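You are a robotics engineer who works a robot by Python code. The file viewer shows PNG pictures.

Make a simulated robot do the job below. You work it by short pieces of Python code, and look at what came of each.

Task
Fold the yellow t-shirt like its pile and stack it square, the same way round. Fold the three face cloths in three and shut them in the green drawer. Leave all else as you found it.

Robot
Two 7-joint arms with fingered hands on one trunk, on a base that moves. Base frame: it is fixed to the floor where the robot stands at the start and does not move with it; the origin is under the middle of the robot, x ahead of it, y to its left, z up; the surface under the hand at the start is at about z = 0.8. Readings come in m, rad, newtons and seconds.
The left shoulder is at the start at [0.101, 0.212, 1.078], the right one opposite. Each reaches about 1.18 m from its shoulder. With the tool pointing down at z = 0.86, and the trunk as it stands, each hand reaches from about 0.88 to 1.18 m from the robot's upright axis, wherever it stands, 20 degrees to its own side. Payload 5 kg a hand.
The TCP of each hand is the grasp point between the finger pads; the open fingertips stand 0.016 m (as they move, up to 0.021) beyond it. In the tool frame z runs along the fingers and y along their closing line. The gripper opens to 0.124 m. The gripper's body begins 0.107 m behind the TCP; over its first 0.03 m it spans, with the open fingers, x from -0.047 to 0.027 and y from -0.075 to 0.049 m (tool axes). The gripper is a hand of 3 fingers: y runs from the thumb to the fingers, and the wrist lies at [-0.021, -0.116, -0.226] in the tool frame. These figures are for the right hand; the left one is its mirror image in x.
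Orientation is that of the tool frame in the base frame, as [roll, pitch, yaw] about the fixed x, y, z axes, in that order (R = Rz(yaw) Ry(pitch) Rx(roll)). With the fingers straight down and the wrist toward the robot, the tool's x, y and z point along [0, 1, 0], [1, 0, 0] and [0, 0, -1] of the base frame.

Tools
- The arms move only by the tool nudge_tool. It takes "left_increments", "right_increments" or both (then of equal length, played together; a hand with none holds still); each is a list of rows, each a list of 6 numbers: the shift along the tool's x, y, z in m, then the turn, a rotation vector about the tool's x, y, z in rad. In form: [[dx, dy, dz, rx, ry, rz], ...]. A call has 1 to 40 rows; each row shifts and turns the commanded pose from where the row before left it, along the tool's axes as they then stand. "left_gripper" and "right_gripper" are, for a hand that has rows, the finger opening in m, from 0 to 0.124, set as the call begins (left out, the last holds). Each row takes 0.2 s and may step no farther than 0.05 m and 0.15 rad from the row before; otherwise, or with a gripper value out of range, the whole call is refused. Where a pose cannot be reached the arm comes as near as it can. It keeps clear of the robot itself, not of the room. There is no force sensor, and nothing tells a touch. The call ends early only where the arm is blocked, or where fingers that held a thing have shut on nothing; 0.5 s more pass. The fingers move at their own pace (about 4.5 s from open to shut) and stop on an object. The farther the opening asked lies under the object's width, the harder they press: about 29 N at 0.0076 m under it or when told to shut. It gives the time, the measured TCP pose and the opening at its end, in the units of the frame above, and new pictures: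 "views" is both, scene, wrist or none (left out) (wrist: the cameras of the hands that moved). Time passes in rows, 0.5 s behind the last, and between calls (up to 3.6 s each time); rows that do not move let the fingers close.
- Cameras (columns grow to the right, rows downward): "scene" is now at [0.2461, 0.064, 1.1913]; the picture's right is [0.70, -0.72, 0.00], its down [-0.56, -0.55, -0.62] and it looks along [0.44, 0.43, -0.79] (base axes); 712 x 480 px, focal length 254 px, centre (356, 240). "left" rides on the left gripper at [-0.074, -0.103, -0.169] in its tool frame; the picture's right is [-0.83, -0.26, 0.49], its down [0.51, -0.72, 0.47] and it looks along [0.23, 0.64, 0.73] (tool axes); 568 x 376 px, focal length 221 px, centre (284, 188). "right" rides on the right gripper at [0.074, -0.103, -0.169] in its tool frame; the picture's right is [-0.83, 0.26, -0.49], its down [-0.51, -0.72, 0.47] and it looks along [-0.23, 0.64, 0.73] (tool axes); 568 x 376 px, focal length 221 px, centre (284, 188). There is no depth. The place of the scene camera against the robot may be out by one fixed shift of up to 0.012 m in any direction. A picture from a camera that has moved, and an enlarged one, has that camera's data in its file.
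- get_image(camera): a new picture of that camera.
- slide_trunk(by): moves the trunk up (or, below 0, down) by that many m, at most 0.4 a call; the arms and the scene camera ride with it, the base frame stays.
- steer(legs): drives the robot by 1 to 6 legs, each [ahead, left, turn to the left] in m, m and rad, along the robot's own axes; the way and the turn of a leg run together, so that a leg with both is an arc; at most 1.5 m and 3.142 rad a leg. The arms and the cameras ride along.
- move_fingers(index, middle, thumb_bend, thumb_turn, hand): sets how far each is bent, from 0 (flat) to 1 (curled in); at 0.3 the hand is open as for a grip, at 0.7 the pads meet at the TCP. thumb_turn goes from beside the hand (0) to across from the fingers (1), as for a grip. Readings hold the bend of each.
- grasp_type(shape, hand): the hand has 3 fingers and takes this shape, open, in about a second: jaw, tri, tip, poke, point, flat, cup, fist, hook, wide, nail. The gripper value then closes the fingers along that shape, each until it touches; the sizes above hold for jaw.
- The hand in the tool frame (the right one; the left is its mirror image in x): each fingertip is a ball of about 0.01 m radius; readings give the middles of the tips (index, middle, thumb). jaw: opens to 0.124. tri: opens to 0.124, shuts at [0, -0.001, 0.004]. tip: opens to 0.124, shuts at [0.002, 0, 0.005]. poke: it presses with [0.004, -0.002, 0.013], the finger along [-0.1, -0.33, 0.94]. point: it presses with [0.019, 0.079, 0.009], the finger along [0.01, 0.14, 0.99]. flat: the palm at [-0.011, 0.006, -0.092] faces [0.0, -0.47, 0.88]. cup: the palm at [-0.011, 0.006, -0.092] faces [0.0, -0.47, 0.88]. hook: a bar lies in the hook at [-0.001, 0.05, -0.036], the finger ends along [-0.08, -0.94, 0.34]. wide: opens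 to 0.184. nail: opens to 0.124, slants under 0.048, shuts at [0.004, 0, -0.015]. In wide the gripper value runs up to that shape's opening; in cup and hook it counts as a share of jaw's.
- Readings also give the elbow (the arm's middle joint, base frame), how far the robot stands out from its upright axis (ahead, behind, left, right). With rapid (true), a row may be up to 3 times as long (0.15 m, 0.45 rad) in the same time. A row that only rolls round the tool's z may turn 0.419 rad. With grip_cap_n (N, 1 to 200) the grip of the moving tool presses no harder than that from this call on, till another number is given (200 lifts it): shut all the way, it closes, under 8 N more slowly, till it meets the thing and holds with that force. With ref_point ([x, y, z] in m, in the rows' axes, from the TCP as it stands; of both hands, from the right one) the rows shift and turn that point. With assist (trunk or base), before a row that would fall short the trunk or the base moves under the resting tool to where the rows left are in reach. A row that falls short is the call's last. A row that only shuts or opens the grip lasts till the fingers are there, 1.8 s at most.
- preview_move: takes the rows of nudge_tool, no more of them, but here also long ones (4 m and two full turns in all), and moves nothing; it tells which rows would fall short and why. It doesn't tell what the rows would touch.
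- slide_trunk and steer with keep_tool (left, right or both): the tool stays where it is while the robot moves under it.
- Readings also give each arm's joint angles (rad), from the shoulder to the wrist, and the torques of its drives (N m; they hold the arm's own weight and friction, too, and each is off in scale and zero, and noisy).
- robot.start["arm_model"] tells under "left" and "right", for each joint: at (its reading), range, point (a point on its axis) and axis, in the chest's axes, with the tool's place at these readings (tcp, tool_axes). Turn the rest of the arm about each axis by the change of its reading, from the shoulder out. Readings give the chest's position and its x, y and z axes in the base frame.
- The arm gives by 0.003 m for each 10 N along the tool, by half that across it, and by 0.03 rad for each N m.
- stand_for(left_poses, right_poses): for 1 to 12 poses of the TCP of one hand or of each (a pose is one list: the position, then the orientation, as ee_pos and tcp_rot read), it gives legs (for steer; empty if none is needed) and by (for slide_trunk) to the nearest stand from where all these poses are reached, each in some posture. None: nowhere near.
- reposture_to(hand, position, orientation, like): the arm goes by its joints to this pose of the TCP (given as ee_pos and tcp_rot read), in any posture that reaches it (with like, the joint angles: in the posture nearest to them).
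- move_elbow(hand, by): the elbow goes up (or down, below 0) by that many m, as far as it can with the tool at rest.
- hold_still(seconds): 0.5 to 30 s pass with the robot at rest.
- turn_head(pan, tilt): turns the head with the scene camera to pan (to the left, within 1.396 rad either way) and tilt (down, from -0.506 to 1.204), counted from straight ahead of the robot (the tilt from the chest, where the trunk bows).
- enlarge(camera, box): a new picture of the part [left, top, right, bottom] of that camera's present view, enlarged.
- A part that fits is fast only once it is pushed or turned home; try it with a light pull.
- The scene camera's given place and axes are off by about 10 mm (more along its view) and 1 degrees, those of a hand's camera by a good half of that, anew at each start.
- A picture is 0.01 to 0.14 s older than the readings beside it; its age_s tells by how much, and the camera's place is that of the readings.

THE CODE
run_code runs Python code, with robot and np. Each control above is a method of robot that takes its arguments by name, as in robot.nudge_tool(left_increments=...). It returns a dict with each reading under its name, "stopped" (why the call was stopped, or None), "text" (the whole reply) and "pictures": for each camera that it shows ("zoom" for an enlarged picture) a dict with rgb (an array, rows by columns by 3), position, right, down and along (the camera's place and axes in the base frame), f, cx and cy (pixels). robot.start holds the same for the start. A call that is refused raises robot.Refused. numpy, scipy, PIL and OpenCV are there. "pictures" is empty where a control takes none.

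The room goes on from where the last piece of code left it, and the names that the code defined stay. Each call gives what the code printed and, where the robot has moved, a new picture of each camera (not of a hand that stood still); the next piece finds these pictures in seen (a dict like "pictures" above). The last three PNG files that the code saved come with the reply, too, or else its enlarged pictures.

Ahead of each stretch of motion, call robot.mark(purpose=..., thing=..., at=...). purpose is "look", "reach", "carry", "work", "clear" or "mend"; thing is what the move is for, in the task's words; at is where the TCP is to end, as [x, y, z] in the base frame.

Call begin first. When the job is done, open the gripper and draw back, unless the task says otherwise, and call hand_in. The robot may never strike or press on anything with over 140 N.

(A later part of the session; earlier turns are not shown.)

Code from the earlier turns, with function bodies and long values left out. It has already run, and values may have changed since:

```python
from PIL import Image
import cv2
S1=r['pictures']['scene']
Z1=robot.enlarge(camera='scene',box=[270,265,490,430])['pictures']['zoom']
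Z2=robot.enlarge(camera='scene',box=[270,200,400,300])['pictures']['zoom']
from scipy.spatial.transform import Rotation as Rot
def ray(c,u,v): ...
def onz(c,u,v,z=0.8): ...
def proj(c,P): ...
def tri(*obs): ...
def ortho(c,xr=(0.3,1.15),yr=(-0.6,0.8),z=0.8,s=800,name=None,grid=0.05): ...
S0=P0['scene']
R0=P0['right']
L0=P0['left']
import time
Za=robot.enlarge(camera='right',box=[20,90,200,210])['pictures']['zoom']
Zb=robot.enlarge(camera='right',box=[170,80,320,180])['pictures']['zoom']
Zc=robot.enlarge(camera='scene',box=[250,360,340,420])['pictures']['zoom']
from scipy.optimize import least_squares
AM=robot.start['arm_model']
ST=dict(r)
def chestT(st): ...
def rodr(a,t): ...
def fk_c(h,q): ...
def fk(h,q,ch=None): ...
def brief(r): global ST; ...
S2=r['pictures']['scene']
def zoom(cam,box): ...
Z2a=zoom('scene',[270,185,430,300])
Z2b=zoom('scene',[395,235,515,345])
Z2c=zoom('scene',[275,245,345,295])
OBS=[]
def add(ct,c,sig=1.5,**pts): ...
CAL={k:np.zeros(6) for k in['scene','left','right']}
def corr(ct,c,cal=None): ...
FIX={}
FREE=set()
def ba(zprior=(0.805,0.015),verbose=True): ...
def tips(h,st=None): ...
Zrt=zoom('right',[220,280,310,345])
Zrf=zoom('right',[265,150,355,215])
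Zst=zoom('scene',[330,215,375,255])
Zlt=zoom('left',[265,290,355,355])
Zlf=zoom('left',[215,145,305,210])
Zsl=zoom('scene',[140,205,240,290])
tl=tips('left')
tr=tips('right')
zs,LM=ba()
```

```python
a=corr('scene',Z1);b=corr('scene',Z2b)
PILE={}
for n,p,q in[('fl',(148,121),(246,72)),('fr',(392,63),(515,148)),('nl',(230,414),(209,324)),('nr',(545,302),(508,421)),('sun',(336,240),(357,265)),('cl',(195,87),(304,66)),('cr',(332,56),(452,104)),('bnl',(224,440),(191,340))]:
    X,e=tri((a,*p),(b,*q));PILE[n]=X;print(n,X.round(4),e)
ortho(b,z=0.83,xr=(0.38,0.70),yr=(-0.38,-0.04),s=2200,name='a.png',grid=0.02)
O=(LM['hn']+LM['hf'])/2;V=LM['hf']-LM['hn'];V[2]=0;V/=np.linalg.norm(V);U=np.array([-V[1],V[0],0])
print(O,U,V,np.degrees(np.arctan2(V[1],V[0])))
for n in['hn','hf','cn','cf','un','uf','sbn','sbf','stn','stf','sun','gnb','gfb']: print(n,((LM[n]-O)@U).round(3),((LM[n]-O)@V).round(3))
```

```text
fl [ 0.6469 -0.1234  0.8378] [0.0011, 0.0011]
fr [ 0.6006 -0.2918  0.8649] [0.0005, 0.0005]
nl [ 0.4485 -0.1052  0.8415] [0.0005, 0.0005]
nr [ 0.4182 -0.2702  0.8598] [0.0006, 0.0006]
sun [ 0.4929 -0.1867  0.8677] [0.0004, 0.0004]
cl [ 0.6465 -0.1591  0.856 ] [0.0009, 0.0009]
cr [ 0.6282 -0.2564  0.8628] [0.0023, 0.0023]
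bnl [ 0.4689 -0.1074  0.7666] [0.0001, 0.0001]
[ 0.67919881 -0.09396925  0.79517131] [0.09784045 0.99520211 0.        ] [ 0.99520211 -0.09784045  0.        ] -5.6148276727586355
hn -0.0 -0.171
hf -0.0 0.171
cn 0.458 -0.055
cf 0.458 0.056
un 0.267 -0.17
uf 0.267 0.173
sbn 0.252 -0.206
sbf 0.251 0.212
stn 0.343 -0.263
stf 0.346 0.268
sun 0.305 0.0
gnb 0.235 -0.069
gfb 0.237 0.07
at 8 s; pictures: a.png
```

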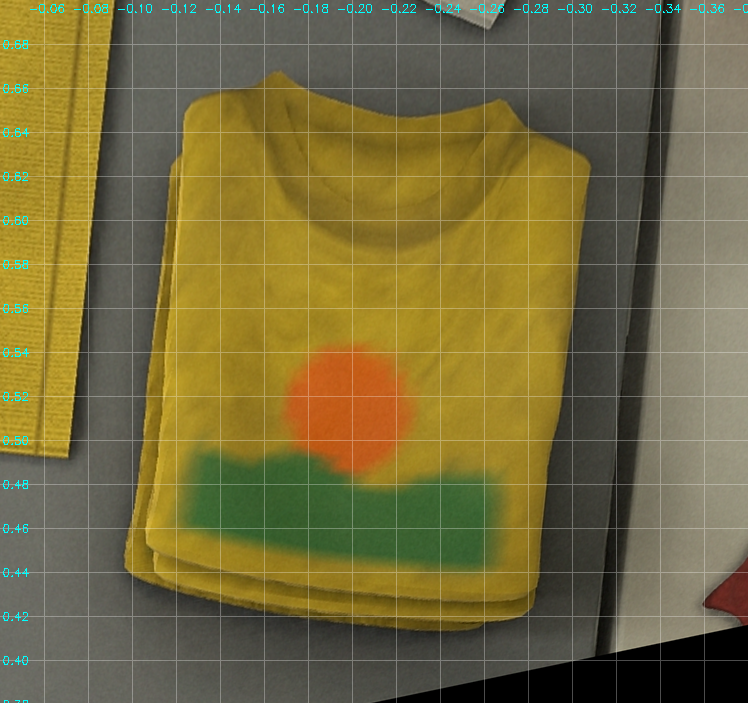

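```python
from scipy.interpolate import CubicSpline, PchipInterpolator
from scipy.spatial.transform import Slerp
HS=['left','right']
def ori(face,tilt=0,roll=0):
    # face: heading (deg) of thumb->fingers; tilt: fingers point forward (deg); roll: fingers point to the hand's left (deg)
    R0=np.array([[0,1,0],[1,0,0],[0,0,-1.]]).T
    return Rot.from_euler('z',face,degrees=True).as_matrix()@Rot.from_euler('x',roll,degrees=True).as_matrix()@Rot.from_euler('y',-tilt,degrees=True).as_matrix()@R0
def meas(h,st=None):
    st=st or ST
    return np.array(st[h+'_ee_pos']),Rot.from_euler('xyz',st[h+'_tcp_rot']).as_matrix()
CMD={h:meas(h) for h in HS}
def incs(start,poses):
    p,R=start;out=[]
    for q,Q in poses:
        out.append([float(x) for x in np.concatenate([R.T@(q-p),Rot.from_matrix(R.T@Q).as_rotvec()])]);p,R=q,Q
    return out
def ease(n,a=0.25):
    t=(np.arange(n*20)+.5)/(n*20)
    v=np.minimum(1,np.minimum(t/a,(1-t)/a)) if a>0 else np.ones_like(t)
    s=np.cumsum(v);return (s/s[-1])[19::20]
def plan(W,v=0.035,w=0.11,start=None,n=None,a=0.2):
    # W: hand -> list of (pos,R) way points (same count for both hands); smooth path, common timing
    start=start or CMD
    K={h:[start[h]]+[(np.array(p,float),R) for p,R in W[h]] for h in W}
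    m=len(next(iter(K.values())))
    d=[max(max(np.linalg.norm(K[h][i+1][0]-K[h][i][0])/v,Rot.from_matrix(K[h][i][1].T@K[h][i+1][1]).magnitude()/w) for h in K)+1e-3 for i in range(m-1)]
    T=np.concatenate([[0],np.cumsum(d)])
    N=n or max(2,int(np.ceil(T[-1]/(1-a))))
    while True:
        ts=np.clip(ease(N,a)*T[-1],0,T[-1]);out={}
        for h in K:
            P=PchipInterpolator(T,np.array([k[0] for k in K[h]]))(ts)
            Rs=Slerp(T,Rot.from_matrix([k[1] for k in K[h]]))(ts).as_matrix()
            out[h]=list(zip(P,Rs))
        I=np.concatenate([incs(start[h],out[h]) for h in out])
        if np.linalg.norm(I[:,:3],axis=1).max()<0.049 and np.linalg.norm(I[:,3:],axis=1).max()<0.148: return out
        N+=1
def prev(PP):
    r=robot.preview_move(**{h+'_increments':incs(CMD[h],PP[h]) for h in PP});print(r['text']);return r
def err():
    for h in HS:
        p,R=meas(h);print(h,'err mm',((p-CMD[h][0])*1000).round(1),'deg',np.degrees(Rot.from_matrix(R@CMD[h][1].T).as_rotvec()).round(1),'tq',ST[h+'_joint torques'],'tips',ST[h+'_fingertips'])
def run(PP,grip=None,views=None,quiet=False,**kw):
    n=len(next(iter(PP.values())));r=None
    for i in range(0,n,40):
        a={h+'_increments':incs(CMD[h],PP[h][i:i+40]) for h in PP}
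        if grip and i==0: a.update({h+'_gripper':g for h,g in grip.items()})
        if views and i+40>=n: a['views']=views
        r=robot.nudge_tool(**a,**kw)
        for h in PP: CMD[h]=PP[h][i:i+40][-1]
        ST.update({k:v for k,v in r.items() if k not in('pictures','text')})
        if r['stopped']: print('STOPPED',r['text']);break
    if not quiet: brief(r);err()
    return r
def ik(h,p,R,q0,ch=None,it=60):
    q=np.array(q0,float);rg=np.array(AM[h]['range'])
    for _ in range(it):
        pp,RR,pts,axs=fk(h,q,ch)
        e=np.concatenate([p-pp,0.3*Rot.from_matrix(R@RR.T).as_rotvec()])
        if np.linalg.norm(e)<2e-4:break
        J=np.vstack([np.cross(axs,pp-pts).T,0.3*axs.T])
        dq=J.T@np.linalg.solve(J@J.T+1e-4*np.eye(6),e);dq*=min(1,0.3/np.abs(dq).max())
        q=np.clip(q+dq,rg[:,0]+.02,rg[:,1]-.02)
    return q,np.linalg.norm(e),pts
ZT=0.79
f0=-5.6
def sp(u,v,z): 
    p=O+U*u+V*v;p=p.copy();p[2]=z;return p
gL=sp(0.412,0.085,0.845);gR=sp(0.025,0.085,0.845);print(gL,gR)
PP=plan({'left':[([0.53,0.53,0.93],ori(0)),([0.72,0.36,0.91],ori(f0)),(gL,ori(f0))],
         'right':[([0.68,0.07,0.92],ori(0)),([0.745,-0.05,0.895],ori(f0)),(gR,ori(f0))]})
print(len(PP['left']));r=prev(PP);print({k:v for k,v in r.items() if k!='text'})
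```

```text
[0.80410125 0.30773758 0.845     ] [ 0.766237   -0.07740564  0.845     ]
18
every row is in reach
left fingertips at the last pose, as now bent (base frame): [[0.875, 0.293, 0.843], [0.877, 0.318, 0.842], [0.733, 0.315, 0.844]]
right fingertips at the last pose, as now bent (base frame): [[0.837, -0.076, 0.841], [0.836, -0.101, 0.84], [0.694, -0.07, 0.843]]
{'stopped': None, 'every row is in reach': '', 'left fingertips at the last pose, as now bent (base frame)': [[0.875, 0.293, 0.843], [0.877, 0.318, 0.842], [0.733, 0.315, 0.844]], 'right fingertips at the last pose, as now bent (base frame)': [[0.837, -0.076, 0.841], [0.836, -0.101, 0.84], [0.694, -0.07, 0.843]], 'pictures': {}}
at 8 s; pictures: scene
```

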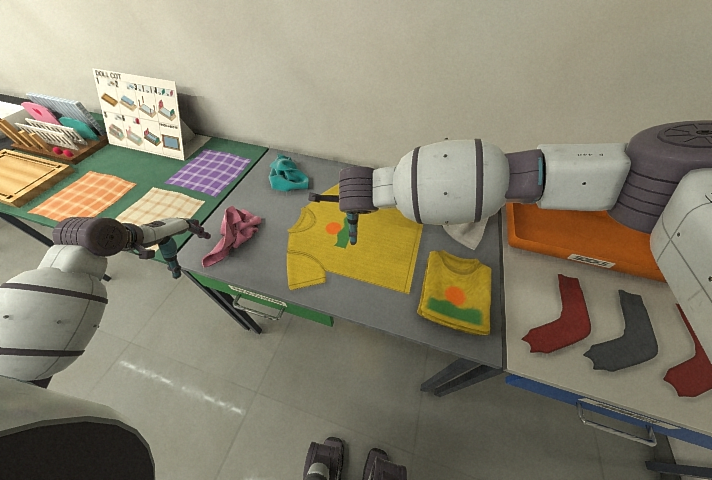

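```python
robot.mark(purpose="reach",thing="yellow t-shirt",at=[0.766,-0.077,0.80])
t0=time.time()
r=run(PP,grip={'left':0.066,'right':0.066},views='both');print(time.time()-t0)
V3=r['pictures'];ST3=dict(ST)
```

```text
t 11.8 stopped None
left [0.8056, 0.3088, 0.8466] [-3.141, -0.002, 1.476] w 0.0655 q [0.721, 0.45, -0.278, 1.459, 0.469, -1.192, 0.115] elb [0.2629, 0.4109, 0.9872]
right [0.7662, -0.0771, 0.8452] [3.142, -0.002, 1.468] w 0.0653 q [1.616, 0.541, -1.925, 1.595, -2.482, 1.019, -1.557] elb [0.445, -0.4291, 1.264]
chest [0.0074, -0.0003, 1.3582] [0.9743, 0.0, -0.2251] base [0.0029, -0.0018, -0.005] trunk [-0.536, 0.027]
left err mm [1.5 1.1 1.6] deg [0.1 0.  0.2] tq [51.35, 20.13, 4.48, 18.57, 0.11, 1.69, -0.29] tips [[-0.0084, 0.0416, 0.0043], [0.0156, 0.0438, 0.0052], [0.0002, -0.0442, 0.0034]]
right err mm [-0.   0.3  0.2] deg [ 0.1  0.  -0.3] tq [42.35, 1.18, 16.86, 3.12, -1.05, -0.19, 0.04] tips [[0.0078, 0.0417, 0.0056], [-0.0156, 0.0431, 0.0051], [0.0007, -0.0438, 0.0045]]
4.309689521789551
at 12 s; pictures: scene, right, left
```

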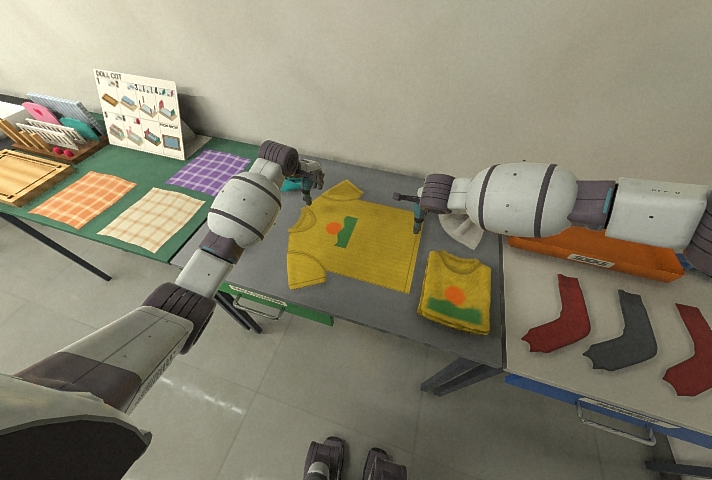

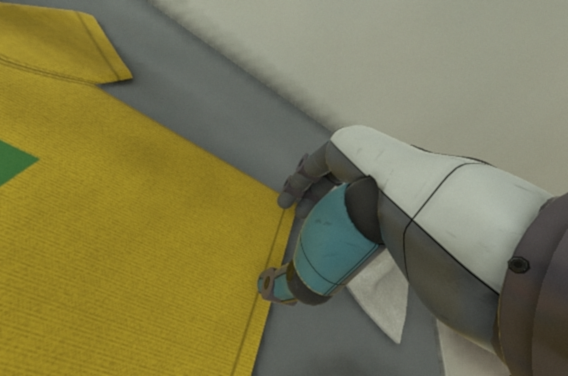

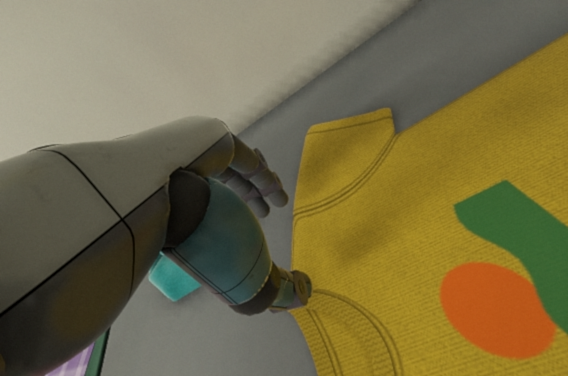

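```python
Z3a=zoom('scene',[275,170,435,300]);Z3l=zoom('left',[280,90,568,376]);Z3r=zoom('right',[0,0,200,200])
print(Z3l['rgb'].shape,Z3r['rgb'].shape)
```

```text
(376, 568, 3) (376, 568, 3)
at 12 s; pictures: 030_zoom.png, 031_zoom.png, 032_zoom.png
```

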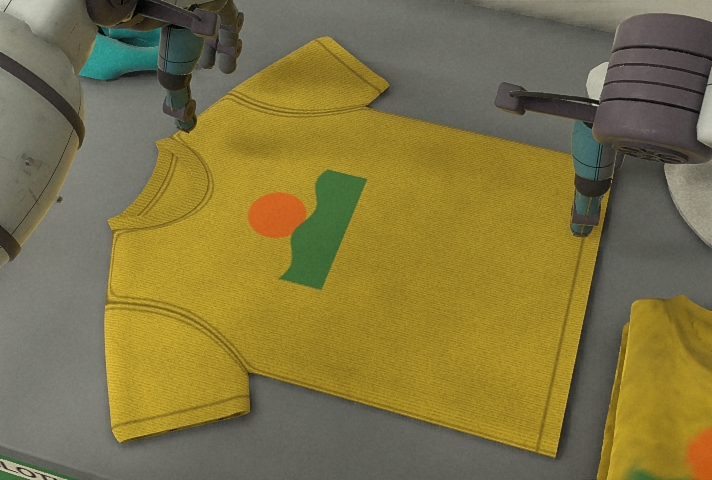

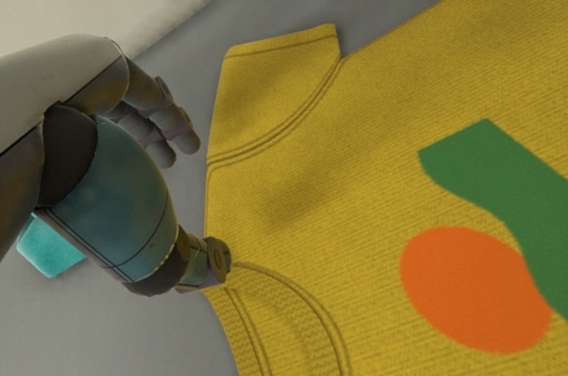

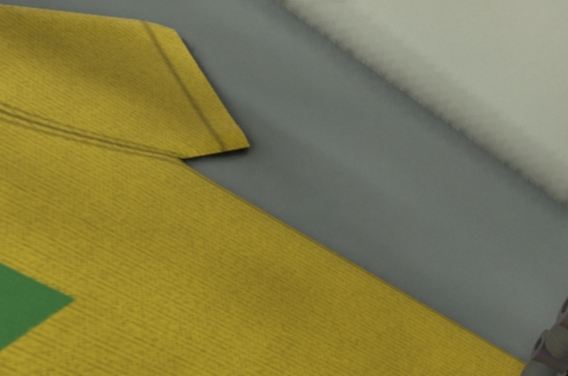

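```python
add('scene',Z3a,1.5,gnb=(322,289),gnt=(278,278),gfb=(367,178),gft=(328,169),cn=(108,220),cf=(157,141),un=(248,371),uf=(367,106),sbf=(390,86),hn=(556,457),stf=(327,37))
add('left',Z3l,1.5,gfb=(487,119),gft=(418,152),uf=(343,57),sbf=(335,24),cf=(199,288))
add('right',Z3r,2,gfb=(75,298),uf=(180,158),sbf=(250,148))
add('right',R0,1.2,gft=(233,180))
zs,LM=ba()
O=(LM['hn']+LM['hf'])/2;V=LM['hf']-LM['hn'];V[2]=0;V/=np.linalg.norm(V);U=np.array([-V[1],V[0],0])
for h in HS:
    t=tips(h);print(h,((t-O)@U).round(3),((t-O)@V).round(3))
    im=V3[h]['rgb'].copy();c=corr(h,V3[h]);im=cv2.resize(im,None,fx=2,fy=2)
    for p in t:
        p=p.copy();p[2]=zs;uv=proj(c,p)*2;cv2.circle(im,tuple(int(x) for x in uv),5,(255,0,0),2)
    Image.fromarray(im).save(h+'.png')
```

```text
z 0.7964 +- 0.0029 cost 33.364951266429536 70
scene [-0.0005 -0.0096 -0.002   0.0236  0.001  -0.004 ]
left [-0.0034 -0.0023  0.0131  0.003   0.0027  0.0104]
right [ 0.0024 -0.006  -0.0041 -0.0236  0.0011 -0.0008]
shift [-0.0025 -0.001  -0.0024]
cf [0.7716 0.3546 0.7968] [0.0026 0.0019 0.003 ]
cn [0.6647 0.3676 0.796 ] [0.0024 0.0017 0.003 ]
gfb [0.7659 0.1348 0.7965] [0.0023 0.0014 0.003 ]
gft [0.7704 0.1752 0.7963] [0.0025 0.0015 0.0033]
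gnb [0.6271 0.1483 0.7966] [0.0024 0.0015 0.0034]
gnt [0.6307 0.1886 0.7961] [0.0024 0.0017 0.0034]
hf [ 0.8398 -0.1064  0.7962] [0.005  0.0024 0.0035]
hn [ 0.5046 -0.0732  0.7968] [0.0026 0.0021 0.0036]
li [0.5473 0.5811 0.8474] [0.0023 0.0014 0.0025]
lm [0.5477 0.6049 0.846 ] [0.0024 0.0015 0.0022]
lt [0.4037 0.5897 0.8491] [0.0018 0.0018 0.002 ]
ri [0.7246 0.1209 0.916 ] [0.0031 0.0015 0.0029]
rm [0.7267 0.096  0.9143] [0.0029 0.0017 0.0033]
rt [0.583  0.1114 0.9188] [0.0026 0.0019 0.002 ]
sbf [0.9015 0.1361 0.7966] [0.003  0.0015 0.0031]
sbn [0.4942 0.1782 0.7964] [0.0024 0.0018 0.0035]
sli [0.5483 0.5813 0.8476] [0.0029 0.0031 0.0036]
slm [0.5473 0.6063 0.8464] [0.0027 0.0031 0.0034]
slt [0.4035 0.5903 0.8496] [0.0023 0.0031 0.0033]
srt [0.5786 0.1109 0.9158] [0.0052 0.0024 0.0053]
stf [0.9672 0.2217 0.7961] [0.0046 0.0021 0.0035]
stn [0.4462 0.2739 0.7964] [0.0023 0.0019 0.0035]
sun [0.703  0.2097 0.7965] [0.0029 0.0017 0.0035]
uf [0.8667 0.1549 0.7963] [0.0027 0.0014 0.003 ]
un [0.531  0.1898 0.7956] [0.0021 0.0015 0.0033]
[('right', 'gnt', [-1.8, 0.0]), ('scene', 'un', [-0.3, -2.1]), ('left', 'cf', [-4.0, -0.4])]
left [0.402 0.426 0.41 ] [0.135 0.137 0.049]
right [0.03  0.006 0.023] [0.134 0.135 0.048]
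at 12 s; pictures: left.png, right.png
```

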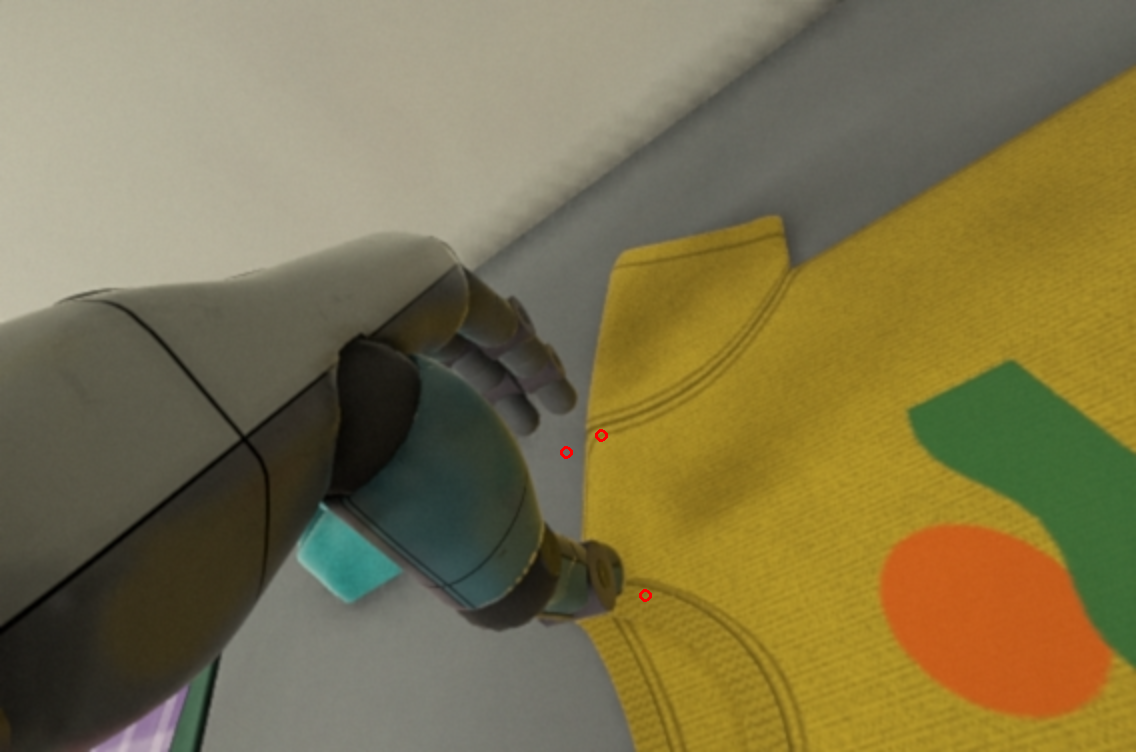

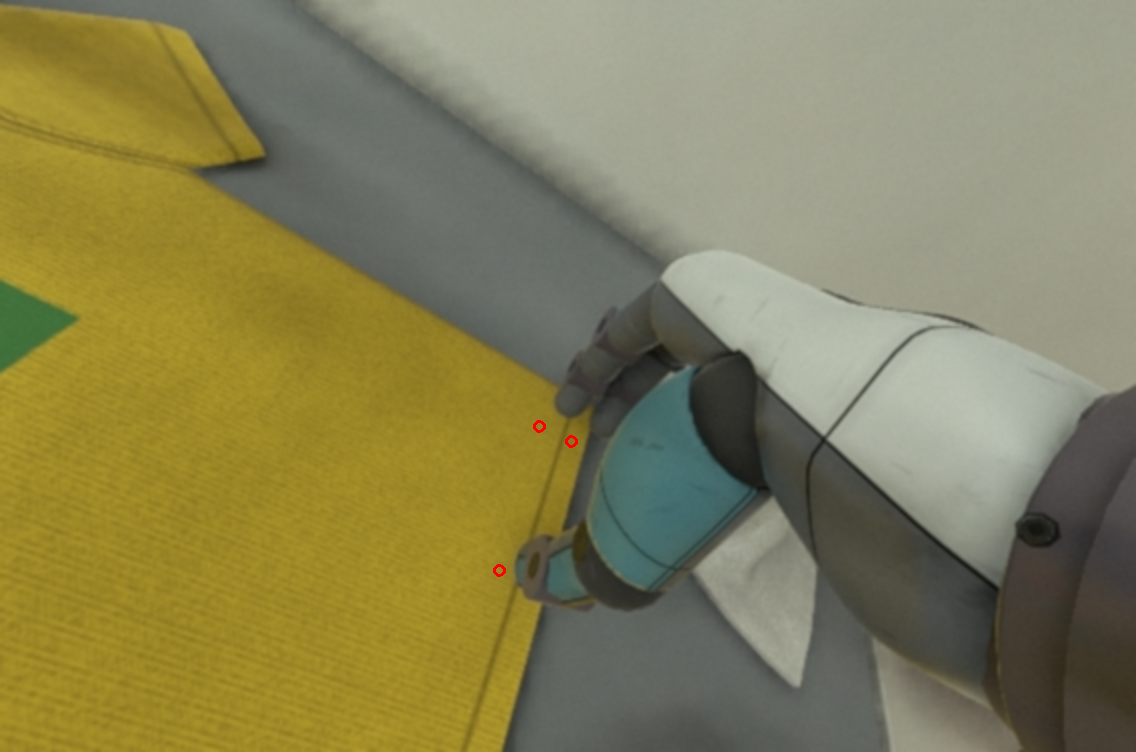

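```python
OBS[:]=[o for o in OBS if not(o[1] is Z3l and o[2]=='cf')]
zs,LM=ba(verbose=False);print(zs,CAL)
O=(LM['hn']+LM['hf'])/2;V=LM['hf']-LM['hn'];V[2]=0;V/=np.linalg.norm(V);U=np.array([-V[1],V[0],0])
def force(h,ref,st=None):
    st=st or ST
    p,R,pts,axs=fk(h,st[h+'_joint angles'],chestT(st))
    J=np.cross(axs,p-pts)
    d=np.array(st[h+'_joint torques'])-np.array(ref[h+'_joint torques'])
    w=np.array([1,1,1,1,3,3,3.])
    return -np.linalg.lstsq(J*w[:,None],d*w,rcond=None)[0]
gL=sp(0.398,0.085,0.815)-[.001,.001,.001];gR=sp(0.027,0.085,0.815)
r=run(plan({'left':[(gL,ori(f0))],'right':[(gR,ori(f0))]},v=0.012))
ref=dict(ST)
gL[2]=0.806;gR[2]=0.807
r=run(plan({'left':[(gL,ori(f0))],'right':[(gR,ori(f0))]},v=0.004))
for h in HS: print(h,force(h,ref).round(1))
```

```text
0.7970087657226281 {'scene': array([-0.00050842, -0.00953594, -0.00198464,  0.02423681,  0.00089444,
       -0.00373829]), 'left': array([-0.00239761, -0.00183802,  0.01431196,  0.00240975,  0.00114958,
       -0.00013982]), 'right': array([ 0.0028967 , -0.00625483, -0.00408393, -0.02111821,  0.00089573,
        0.00193216]), 'shift': array([-0.00236423, -0.00098872, -0.00098072])}
t 13.8 stopped None
left [0.7978, 0.2978, 0.8163] [3.14, -0.002, 1.476] w 0.0655 q [0.689, 0.435, -0.288, 1.447, 0.445, -1.147, 0.124] elb [0.253, 0.404, 0.976]
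right [0.761, -0.0716, 0.8188] [3.131, 0.0, 1.466] w 0.0657 q [1.59, 0.518, -1.948, 1.573, -2.529, 1.005, -1.511] elb [0.447, -0.42, 1.2499]
chest [0.0067, -0.0, 1.358] [0.9741, -0.0001, -0.2262] base [0.003, -0.0018, -0.005] trunk [-0.536, 0.027]
left err mm [1.4 1.  2.3] deg [ 0.1 -0.1  0.2] tq [50.61, 18.49, 3.85, 18.39, 0.2, 1.67, -0.36] tips [[-0.0084, 0.0416, 0.0043], [0.0156, 0.0438, 0.0052], [0.0002, -0.0442, 0.0034]]
right err mm [ 0.3 -0.2  3.8] deg [-0.1 -0.6 -0.4] tq [40.03, -1.4, 11.7, 2.21, 0.18, -0.66, 0.26] tips [[0.0078, 0.0417, 0.0056], [-0.0163, 0.0418, 0.0052], [0.0002, -0.0435, 0.0044]]
t 15.0 stopped None
left [0.7966, 0.2976, 0.812] [-3.139, -0.002, 1.476] w 0.0651 q [0.689, 0.431, -0.29, 1.435, 0.445, -1.14, 0.12] elb [0.2531, 0.402, 0.9761]
right [0.761, -0.0715, 0.8183] [3.128, 0.0, 1.468] w 0.0658 q [1.585, 0.515, -1.948, 1.566, -2.532, 1.002, -1.511] elb [0.447, -0.4181, 1.2491]
chest [0.0041, -0.0005, 1.358] [0.9747, -0.0001, -0.2233] base [0.003, -0.0018, -0.005] trunk [-0.536, 0.027]
left err mm [0.2 0.8 6. ] deg [0.1 0.1 0.2] tq [43.03, 17.6, 1.79, 13.34, 0.17, 0.77, -0.44] tips [[-0.0084, 0.0416, 0.0043], [0.0156, 0.0438, 0.0052], [0.0005, -0.0425, 0.0028]]
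right err mm [ 0.3 -0.1 11.3] deg [-0.1 -0.8 -0.3] tq [28.26, -1.59, 7.48, 3.59, 1.43, -0.49, 0.0] tips [[0.0085, 0.0431, 0.0052], [-0.0163, 0.0418, 0.0052], [-0.0002, -0.0441, 0.0031]]
left [-1.2 -0.  10.4]
right [ 2.2 -0.7 12.2]
at 15 s; pictures: scene, right, left
```

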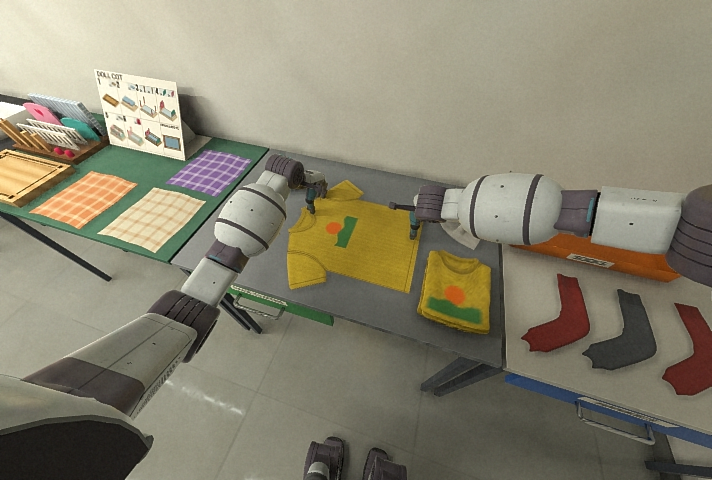

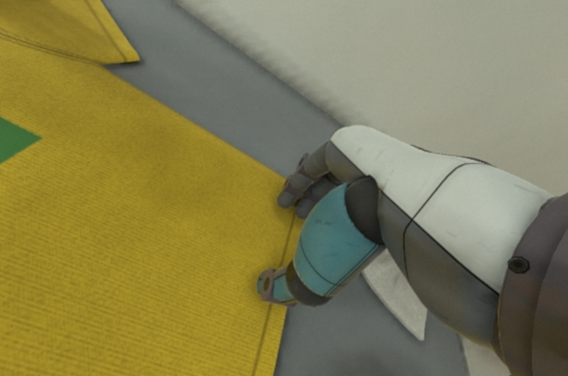

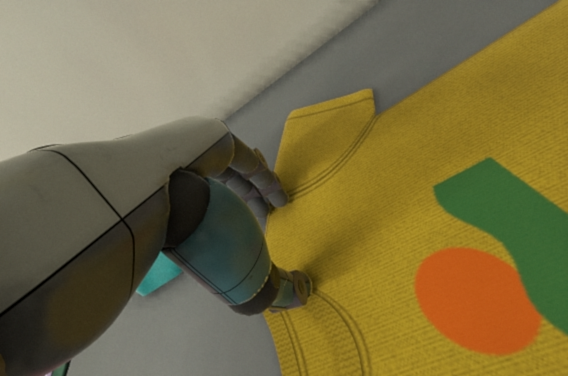

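```python
a=zoom('right',[220,160,400,320]);b=zoom('left',[200,160,400,330]);c=zoom('scene',[290,170,350,225])
```

```text
at 15 s; pictures: 036_zoom.png, 037_zoom.png, 038_zoom.png
```

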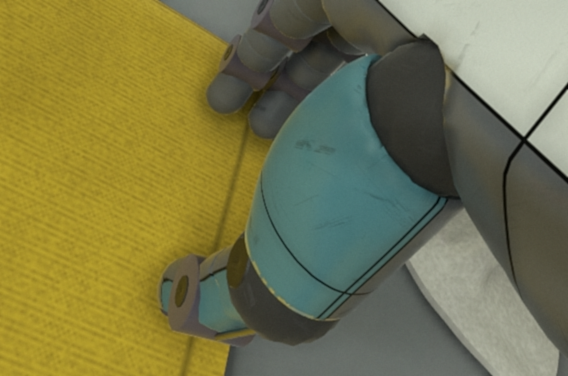

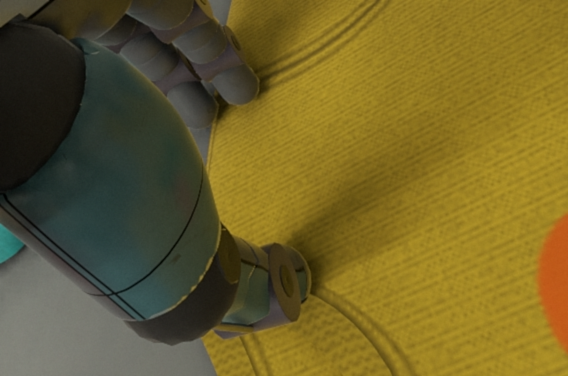

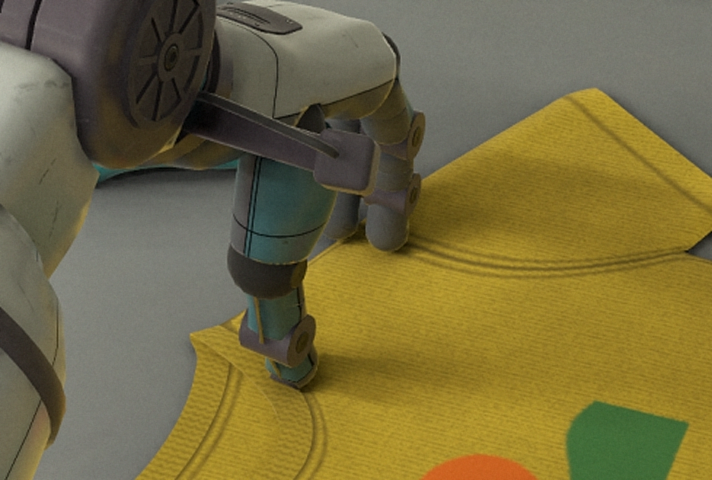

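```python
gL[2]=0.807;gR[2]=0.8125
PP=plan({'left':[(gL,ori(f0,-1.5))],'right':[(gR,ori(f0,-1.5))]},n=2)
for h in HS: PP[h]+= [PP[h][-1]]*9
robot.mark(purpose="reach",thing="yellow t-shirt",at=gR.tolist())
r=run(PP,grip={'left':0,'right':0})
for h in HS: print(h,force(h,ST3).round(1))
a=zoom('right',[200,150,400,330]);b=zoom('left',[200,150,400,330]);c=zoom('scene',[275,165,435,300])
```

```text
t 17.7 stopped None
left [0.7977, 0.2971, 0.8131] [-3.12, -0.002, 1.476] w 0.0 q [0.703, 0.429, -0.295, 1.426, 0.449, -1.162, 0.12] elb [0.258, 0.401, 0.9779]
right [0.7607, -0.0703, 0.8186] [-3.124, -0.007, 1.469] w 0.0135 q [1.592, 0.515, -1.943, 1.557, -2.485, 0.99, -1.541] elb [0.4481, -0.418, 1.251]
chest [0.0054, -0.0001, 1.3578] [0.9743, 0.0, -0.2253] base [0.0029, -0.0018, -0.005] trunk [-0.536, 0.027]
left err mm [1.3 0.3 6.1] deg [ 0.1 -0.3  0.2] tq [46.14, 18.08, 2.58, 14.24, -0.09, 0.91, -0.46] tips [[-0.0071, 0.0058, 0.0055], [0.0151, 0.006, 0.0062], [0.0002, -0.0163, 0.0048]]
right err mm [-0.   1.1  6.1] deg [ 0.4 -0.5 -0.2] tq [34.42, 0.62, 11.29, 1.37, 0.43, -0.09, -0.08] tips [[0.0084, 0.0184, 0.0042], [-0.0151, 0.0122, 0.0043], [-0.0002, -0.0189, 0.0029]]
left [-1.7  0.5  8.6]
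right [-0.6 -0.5 12.1]
at 18 s; pictures: scene, right, left, 040_zoom.png, 041_zoom.png, 042_zoom.png
```

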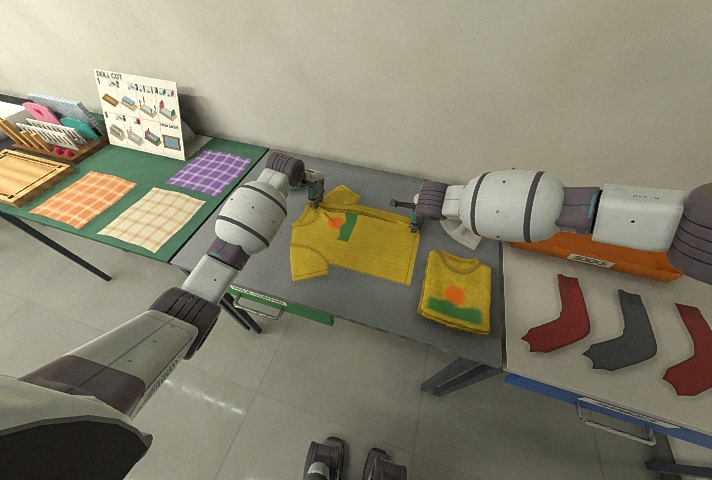

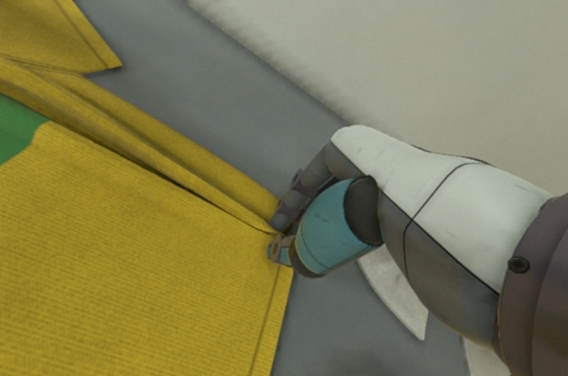

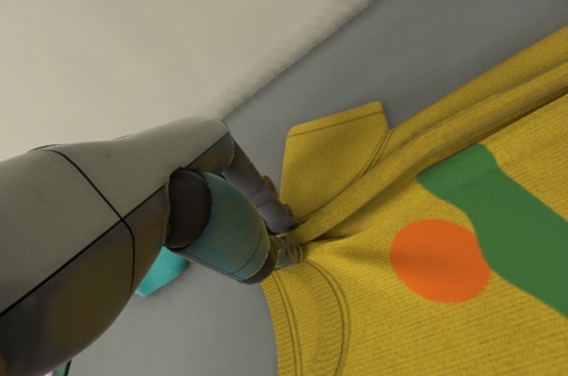

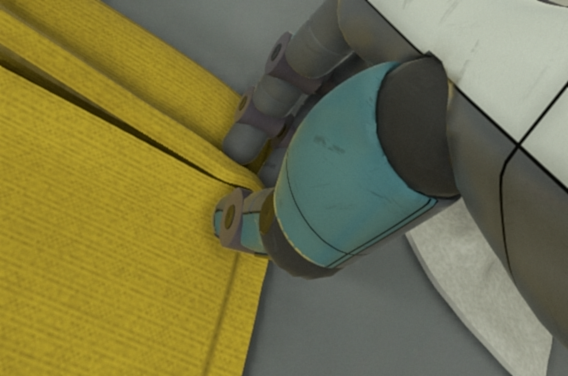

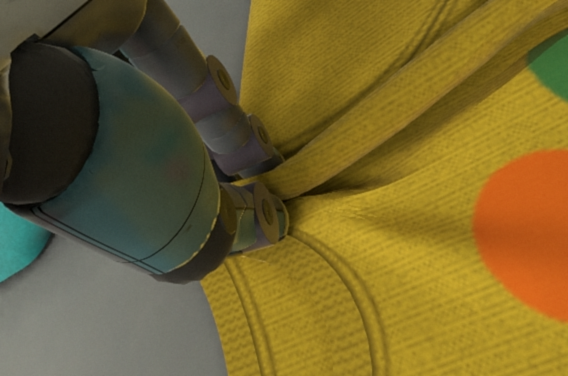

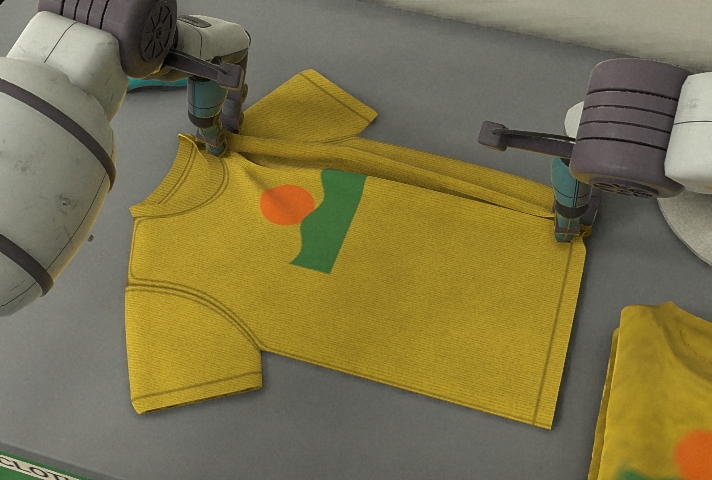

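```python
c=zoom('scene',[392,205,437,245]);d=zoom('scene',[295,180,340,220]);a=zoom('right',[245,190,335,290])
g=robot.get_image(camera='scene');print(g.keys());print(open('now.json').read()[:1500])
```

```text
dict_keys(['stopped', 'text', 'taken', 'pictures'])
{"scene": "pics/043_scene", "right": "pics/043_right", "left": "pics/043_left"}
at 19 s; pictures: 044_zoom.png, 045_zoom.png, 046_zoom.png
```

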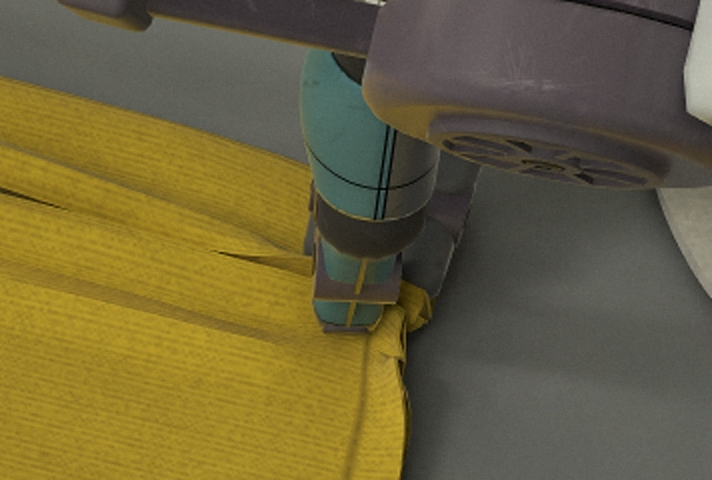

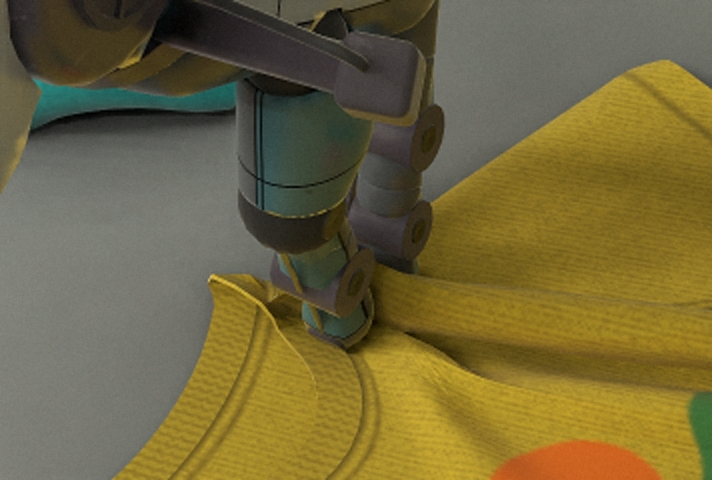

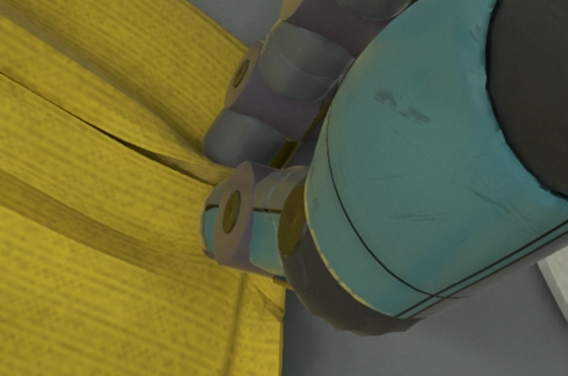

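```python
def dirv(a): return np.array([np.cos(np.radians(a)),np.sin(np.radians(a)),0])
def pair(M,phi,d,zl,zr,tilt=0,toe=0):
    M=np.array([M[0],M[1],0.]);u=dirv(phi+90)
    return (M+u*d/2+[0,0,zl],ori(phi-toe,tilt)),(M-u*d/2+[0,0,zr],ori(phi+toe,tilt))
def pw(*prs): return {'left':[p[0] for p in prs],'right':[p[1] for p in prs]}
dS=np.linalg.norm((gL-gR)[:2]);M0=(gL+gR)/2;print(dS,M0)
robot.mark(purpose="work",thing="yellow t-shirt",at=[0.94,0.05,1.18])
PP=plan(pw(pair(M0,f0,dS,0.86,0.865),pair(M0+[0.02,0.02,0],-1,dS,0.98,0.985)),v=0.025)
r=run(PP)
c=zoom('scene',[250,120,470,310])
```

```text
0.36990716828219466 [0.77857649 0.11270093 0.80975   ]
t 22.6 stopped None
left [0.8021, 0.3184, 0.9807] [3.136, 0.002, 1.559] w 0.0 q [0.819, 0.485, -0.237, 1.621, 0.464, -1.443, 0.225] elb [0.294, 0.427, 1.0172]
right [0.795, -0.0527, 0.9852] [3.141, -0.004, 1.548] w 0.0 q [1.805, 0.545, -1.878, 1.639, -2.257, 1.056, -1.745] elb [0.4539, -0.431, 1.3439]
chest [0.0078, -0.0, 1.3575] [0.9736, -0.0001, -0.2282] base [0.003, -0.0018, -0.005] trunk [-0.536, 0.027]
left err mm [0.3 0.8 0.7] deg [-0.1 -0.3  0.3] tq [54.25, 19.46, 4.44, 16.61, -0.2, 1.72, -0.32] tips [[-0.0102, 0.004, 0.0054], [0.0155, 0.0001, 0.0035], [-0.0009, -0.0154, 0.0039]]
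right err mm [-0.3 -0.5  0.2] deg [ 0.2 -0.  -0.3] tq [47.65, 0.96, 17.74, -0.25, -0.77, -0.64, 0.18] tips [[0.0093, 0.005, 0.0041], [-0.0159, 0.0008, 0.004], [0.001, -0.0121, 0.0041]]
at 23 s; pictures: scene, right, left, 049_zoom.png
```

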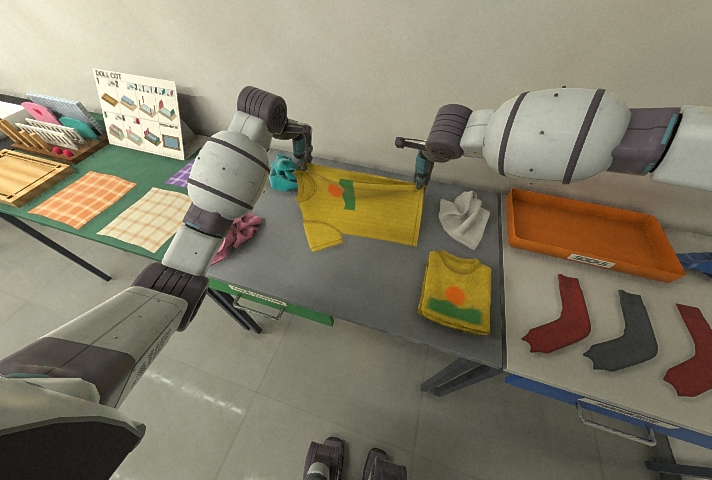

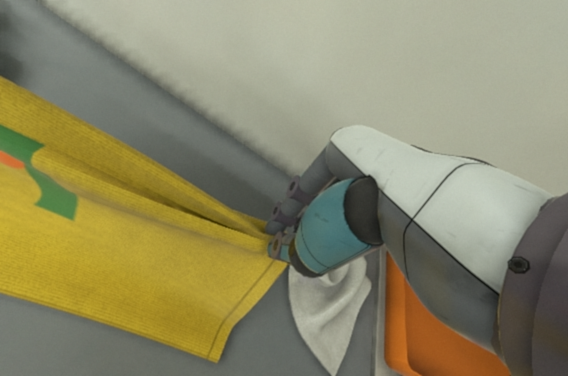

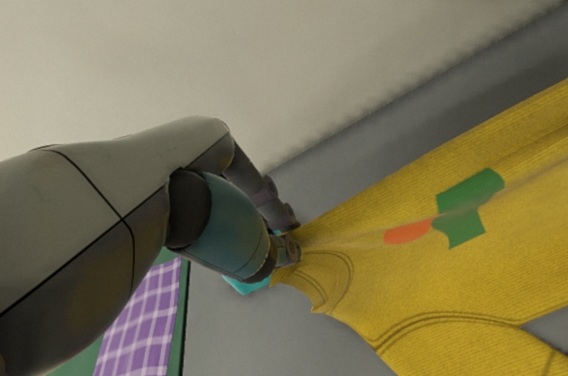

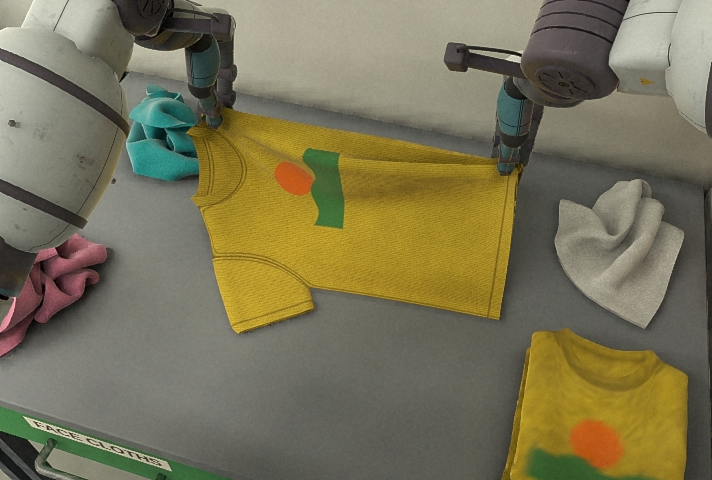

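```python
Mtop=np.array([0.885,0.222]);Mend=np.array([0.572,0.112])
PP=plan(pw(pair((0.835,0.17),8,dS,1.075,1.08),pair(Mtop,17,dS,1.145,1.15)),v=0.028)
prev(PP)
r=run(PP)
c=zoom('scene',[230,70,470,270])
```

```text
every row is in reach
left fingertips at the last pose, as now bent (base frame): [[0.838, 0.392, 1.142], [0.828, 0.415, 1.144], [0.817, 0.395, 1.143]]
right fingertips at the last pose, as now bent (base frame): [[0.941, 0.055, 1.145], [0.945, 0.029, 1.147], [0.927, 0.041, 1.146]]
t 25.7 stopped None
left [0.831, 0.4, 1.1462] [3.135, 0.002, 1.871] w 0.0 q [1.07, 0.513, -0.199, 1.55, 0.363, -1.693, 0.387] elb [0.3642, 0.44, 1.1022]
right [0.9394, 0.0433, 1.15] [-3.142, -0.004, 1.864] w 0.0 q [1.894, 0.253, -1.714, 1.045, -1.78, 0.958, -2.531] elb [0.497, -0.2969, 1.3948]
chest [0.0071, -0.0002, 1.3587] [0.9747, -0.0002, -0.2234] base [0.003, -0.0019, -0.005] trunk [-0.536, 0.027]
left err mm [0.1 1.1 1.2] deg [ 0.  -0.4  0.2] tq [60.87, 19.42, 3.51, 13.48, -0.58, 1.67, -0.39] tips [[-0.0102, 0.004, 0.0054], [0.0155, 0.0001, 0.0035], [-0.0013, -0.0135, 0.0037]]
right err mm [ 0.3 -1.8  0. ] deg [ 0.2  0.  -0.2] tq [54.45, 0.15, 14.45, -2.68, -0.14, -1.3, -0.01] tips [[0.0095, 0.005, 0.0052], [-0.0159, 0.0008, 0.004], [0.0002, -0.0112, 0.0036]]
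at 26 s; pictures: scene, right, left, 053_zoom.png
```

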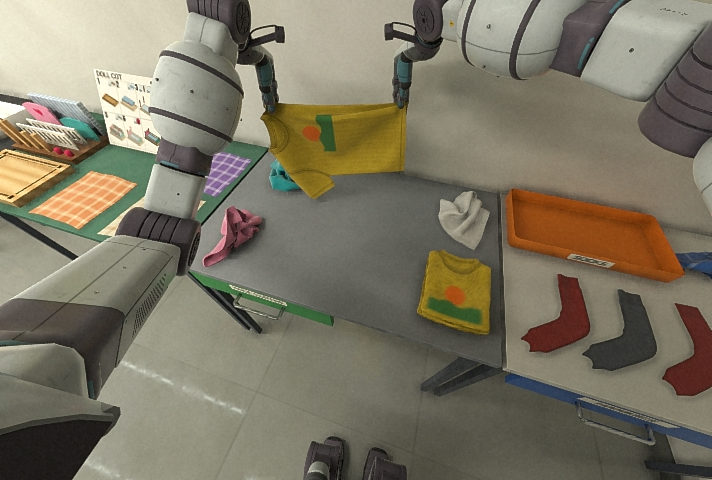

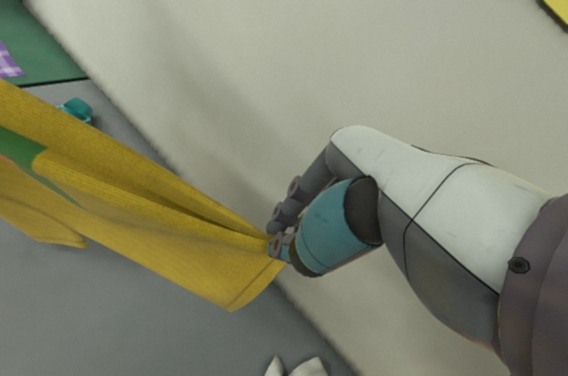

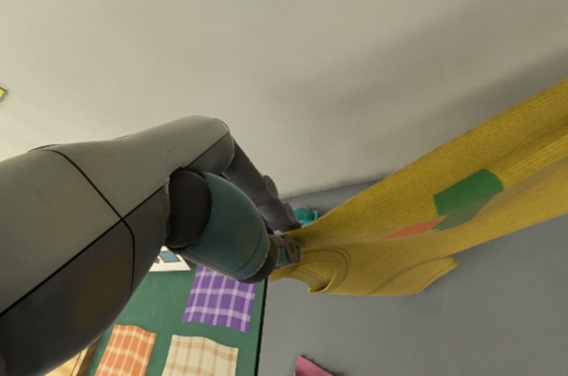

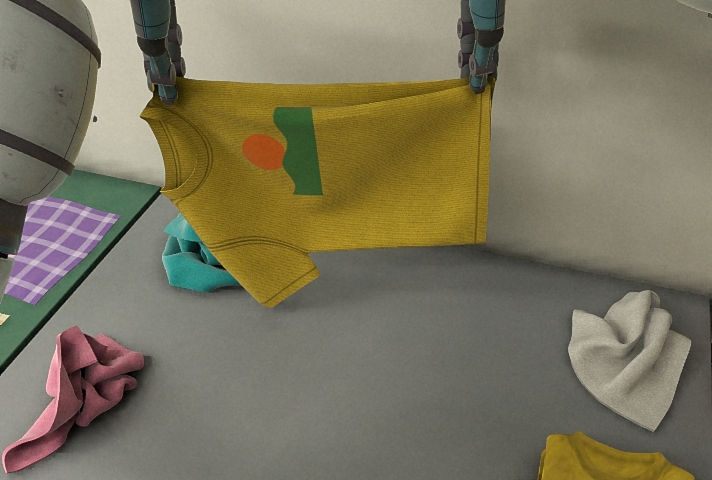

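```python
cs=corr('scene',c);cl=corr('left',seen['left']);cr=corr('right',seen['right'])
print('tip',tri((cs,271,308),(cl,415,293)),tri((cs,271,308),(cr,38,242)))
print('sb',tri((cs,319,275),(cl,457,262),(cr,86,245)))
print('hem',tri((cs,486,244),(cr,231,311)))
print('cn',tri((cs,161,191),(cl,309,292)))
a=zoom('left',[290,200,500,330]);b=zoom('scene',[285,160,355,210])
```

```text
tip (array([0.82274811, 0.31584415, 0.81086548]), [0.0, 0.0]) (array([0.81626346, 0.30677102, 0.81505545]), [0.0066, 0.0066])
sb (array([0.85467433, 0.24050652, 0.86231779]), [0.0024, 0.0036, 0.0054])
hem (array([ 0.90779126, -0.00557348,  0.92333483]), [0.0029, 0.0029])
cn (array([0.80670375, 0.43520273, 1.01601297]), [0.0018, 0.0018])
at 27 s; pictures: 055_zoom.png, 056_zoom.png
```

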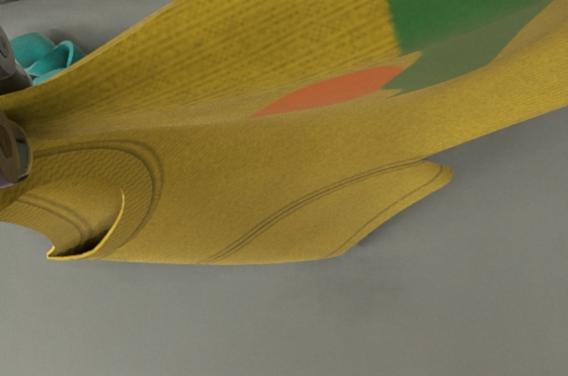

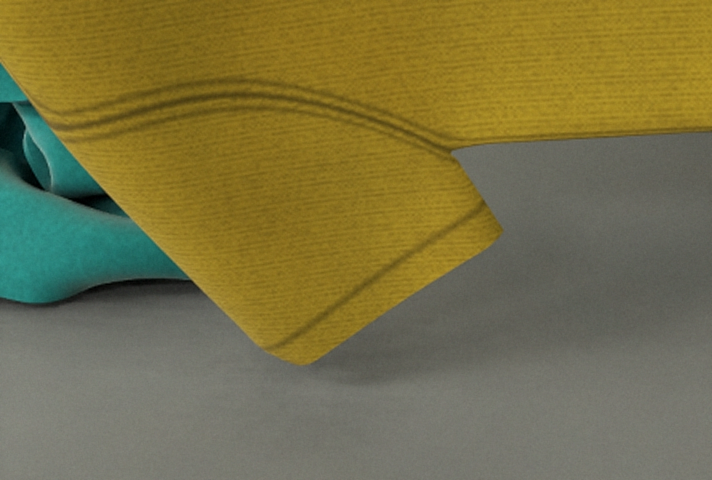

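```python
def along(s,z,tilt): return pair(Mtop-dirv(14)[:2]*s,17,dS,z,z+0.005,tilt)
PP=plan(pw(along(0.04,1.118,3),along(0.145,1.03,10),along(0.27,0.91,20),along(0.34,0.84,25),along(0.365,0.824,25)),v=0.024)
r=prev(PP)
robot.mark(purpose="work",thing="yellow t-shirt",at=PP['right'][-1][0].tolist())
r=run(PP)
c=zoom('scene',[240,170,460,330])
```

```text
right hand would fall short: row 16, 17, 18, 19, 20, 21, 22, 23, 24 (row 16: joint 5 at its end (1 is at the shoulder); short by 0.005 m and 0.0 rad; another posture of the arm reaches the last pose; with assist the robot looks for a place from which the rows are in reach)
left fingertips at the last pose, as now bent (base frame): [[0.486, 0.303, 0.822], [0.475, 0.326, 0.822], [0.467, 0.307, 0.815]]
right fingertips at the last pose, as now bent (base frame): [[0.588, -0.032, 0.826], [0.591, -0.057, 0.827], [0.576, -0.044, 0.821]]
t 31.5 stopped None
left [0.6001, 0.3419, 0.9415] [2.836, 0.003, 1.872] w 0.0 q [0.185, 0.538, -0.063, 2.232, 0.026, -1.297, 0.648] elb [0.0459, 0.4541, 0.9401]
right [0.7107, -0.0116, 0.9497] [2.842, -0.002, 1.864] w 0.0 q [1.452, 0.693, -1.642, 1.937, -2.862, 1.004, -1.782] elb [0.3939, -0.4902, 1.2189]
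chest [0.0072, -0.0002, 1.3582] [0.9744, -0.0001, -0.2248] base [0.0029, -0.0019, -0.005] trunk [-0.536, 0.027]
left err mm [123.3  31.3 117.5] deg [-2.4  7.1  0.2] tq [25.03, 24.7, 3.88, 16.71, -1.21, 1.7, -0.36] tips [[-0.0102, 0.004, 0.0054], [0.0155, 0.0001, 0.0035], [-0.0007, -0.0143, 0.0043]]
right err mm [125.8  31.6 120.7] deg [-2.2  7.5 -0.2] tq [41.27, 2.88, 17.59, 5.48, -0.99, -0.55, 0.17] tips [[0.0095, 0.005, 0.0052], [-0.0159, 0.0008, 0.004], [0.0002, -0.0112, 0.0036]]
at 32 s; pictures: scene, right, left, 059_zoom.png
```

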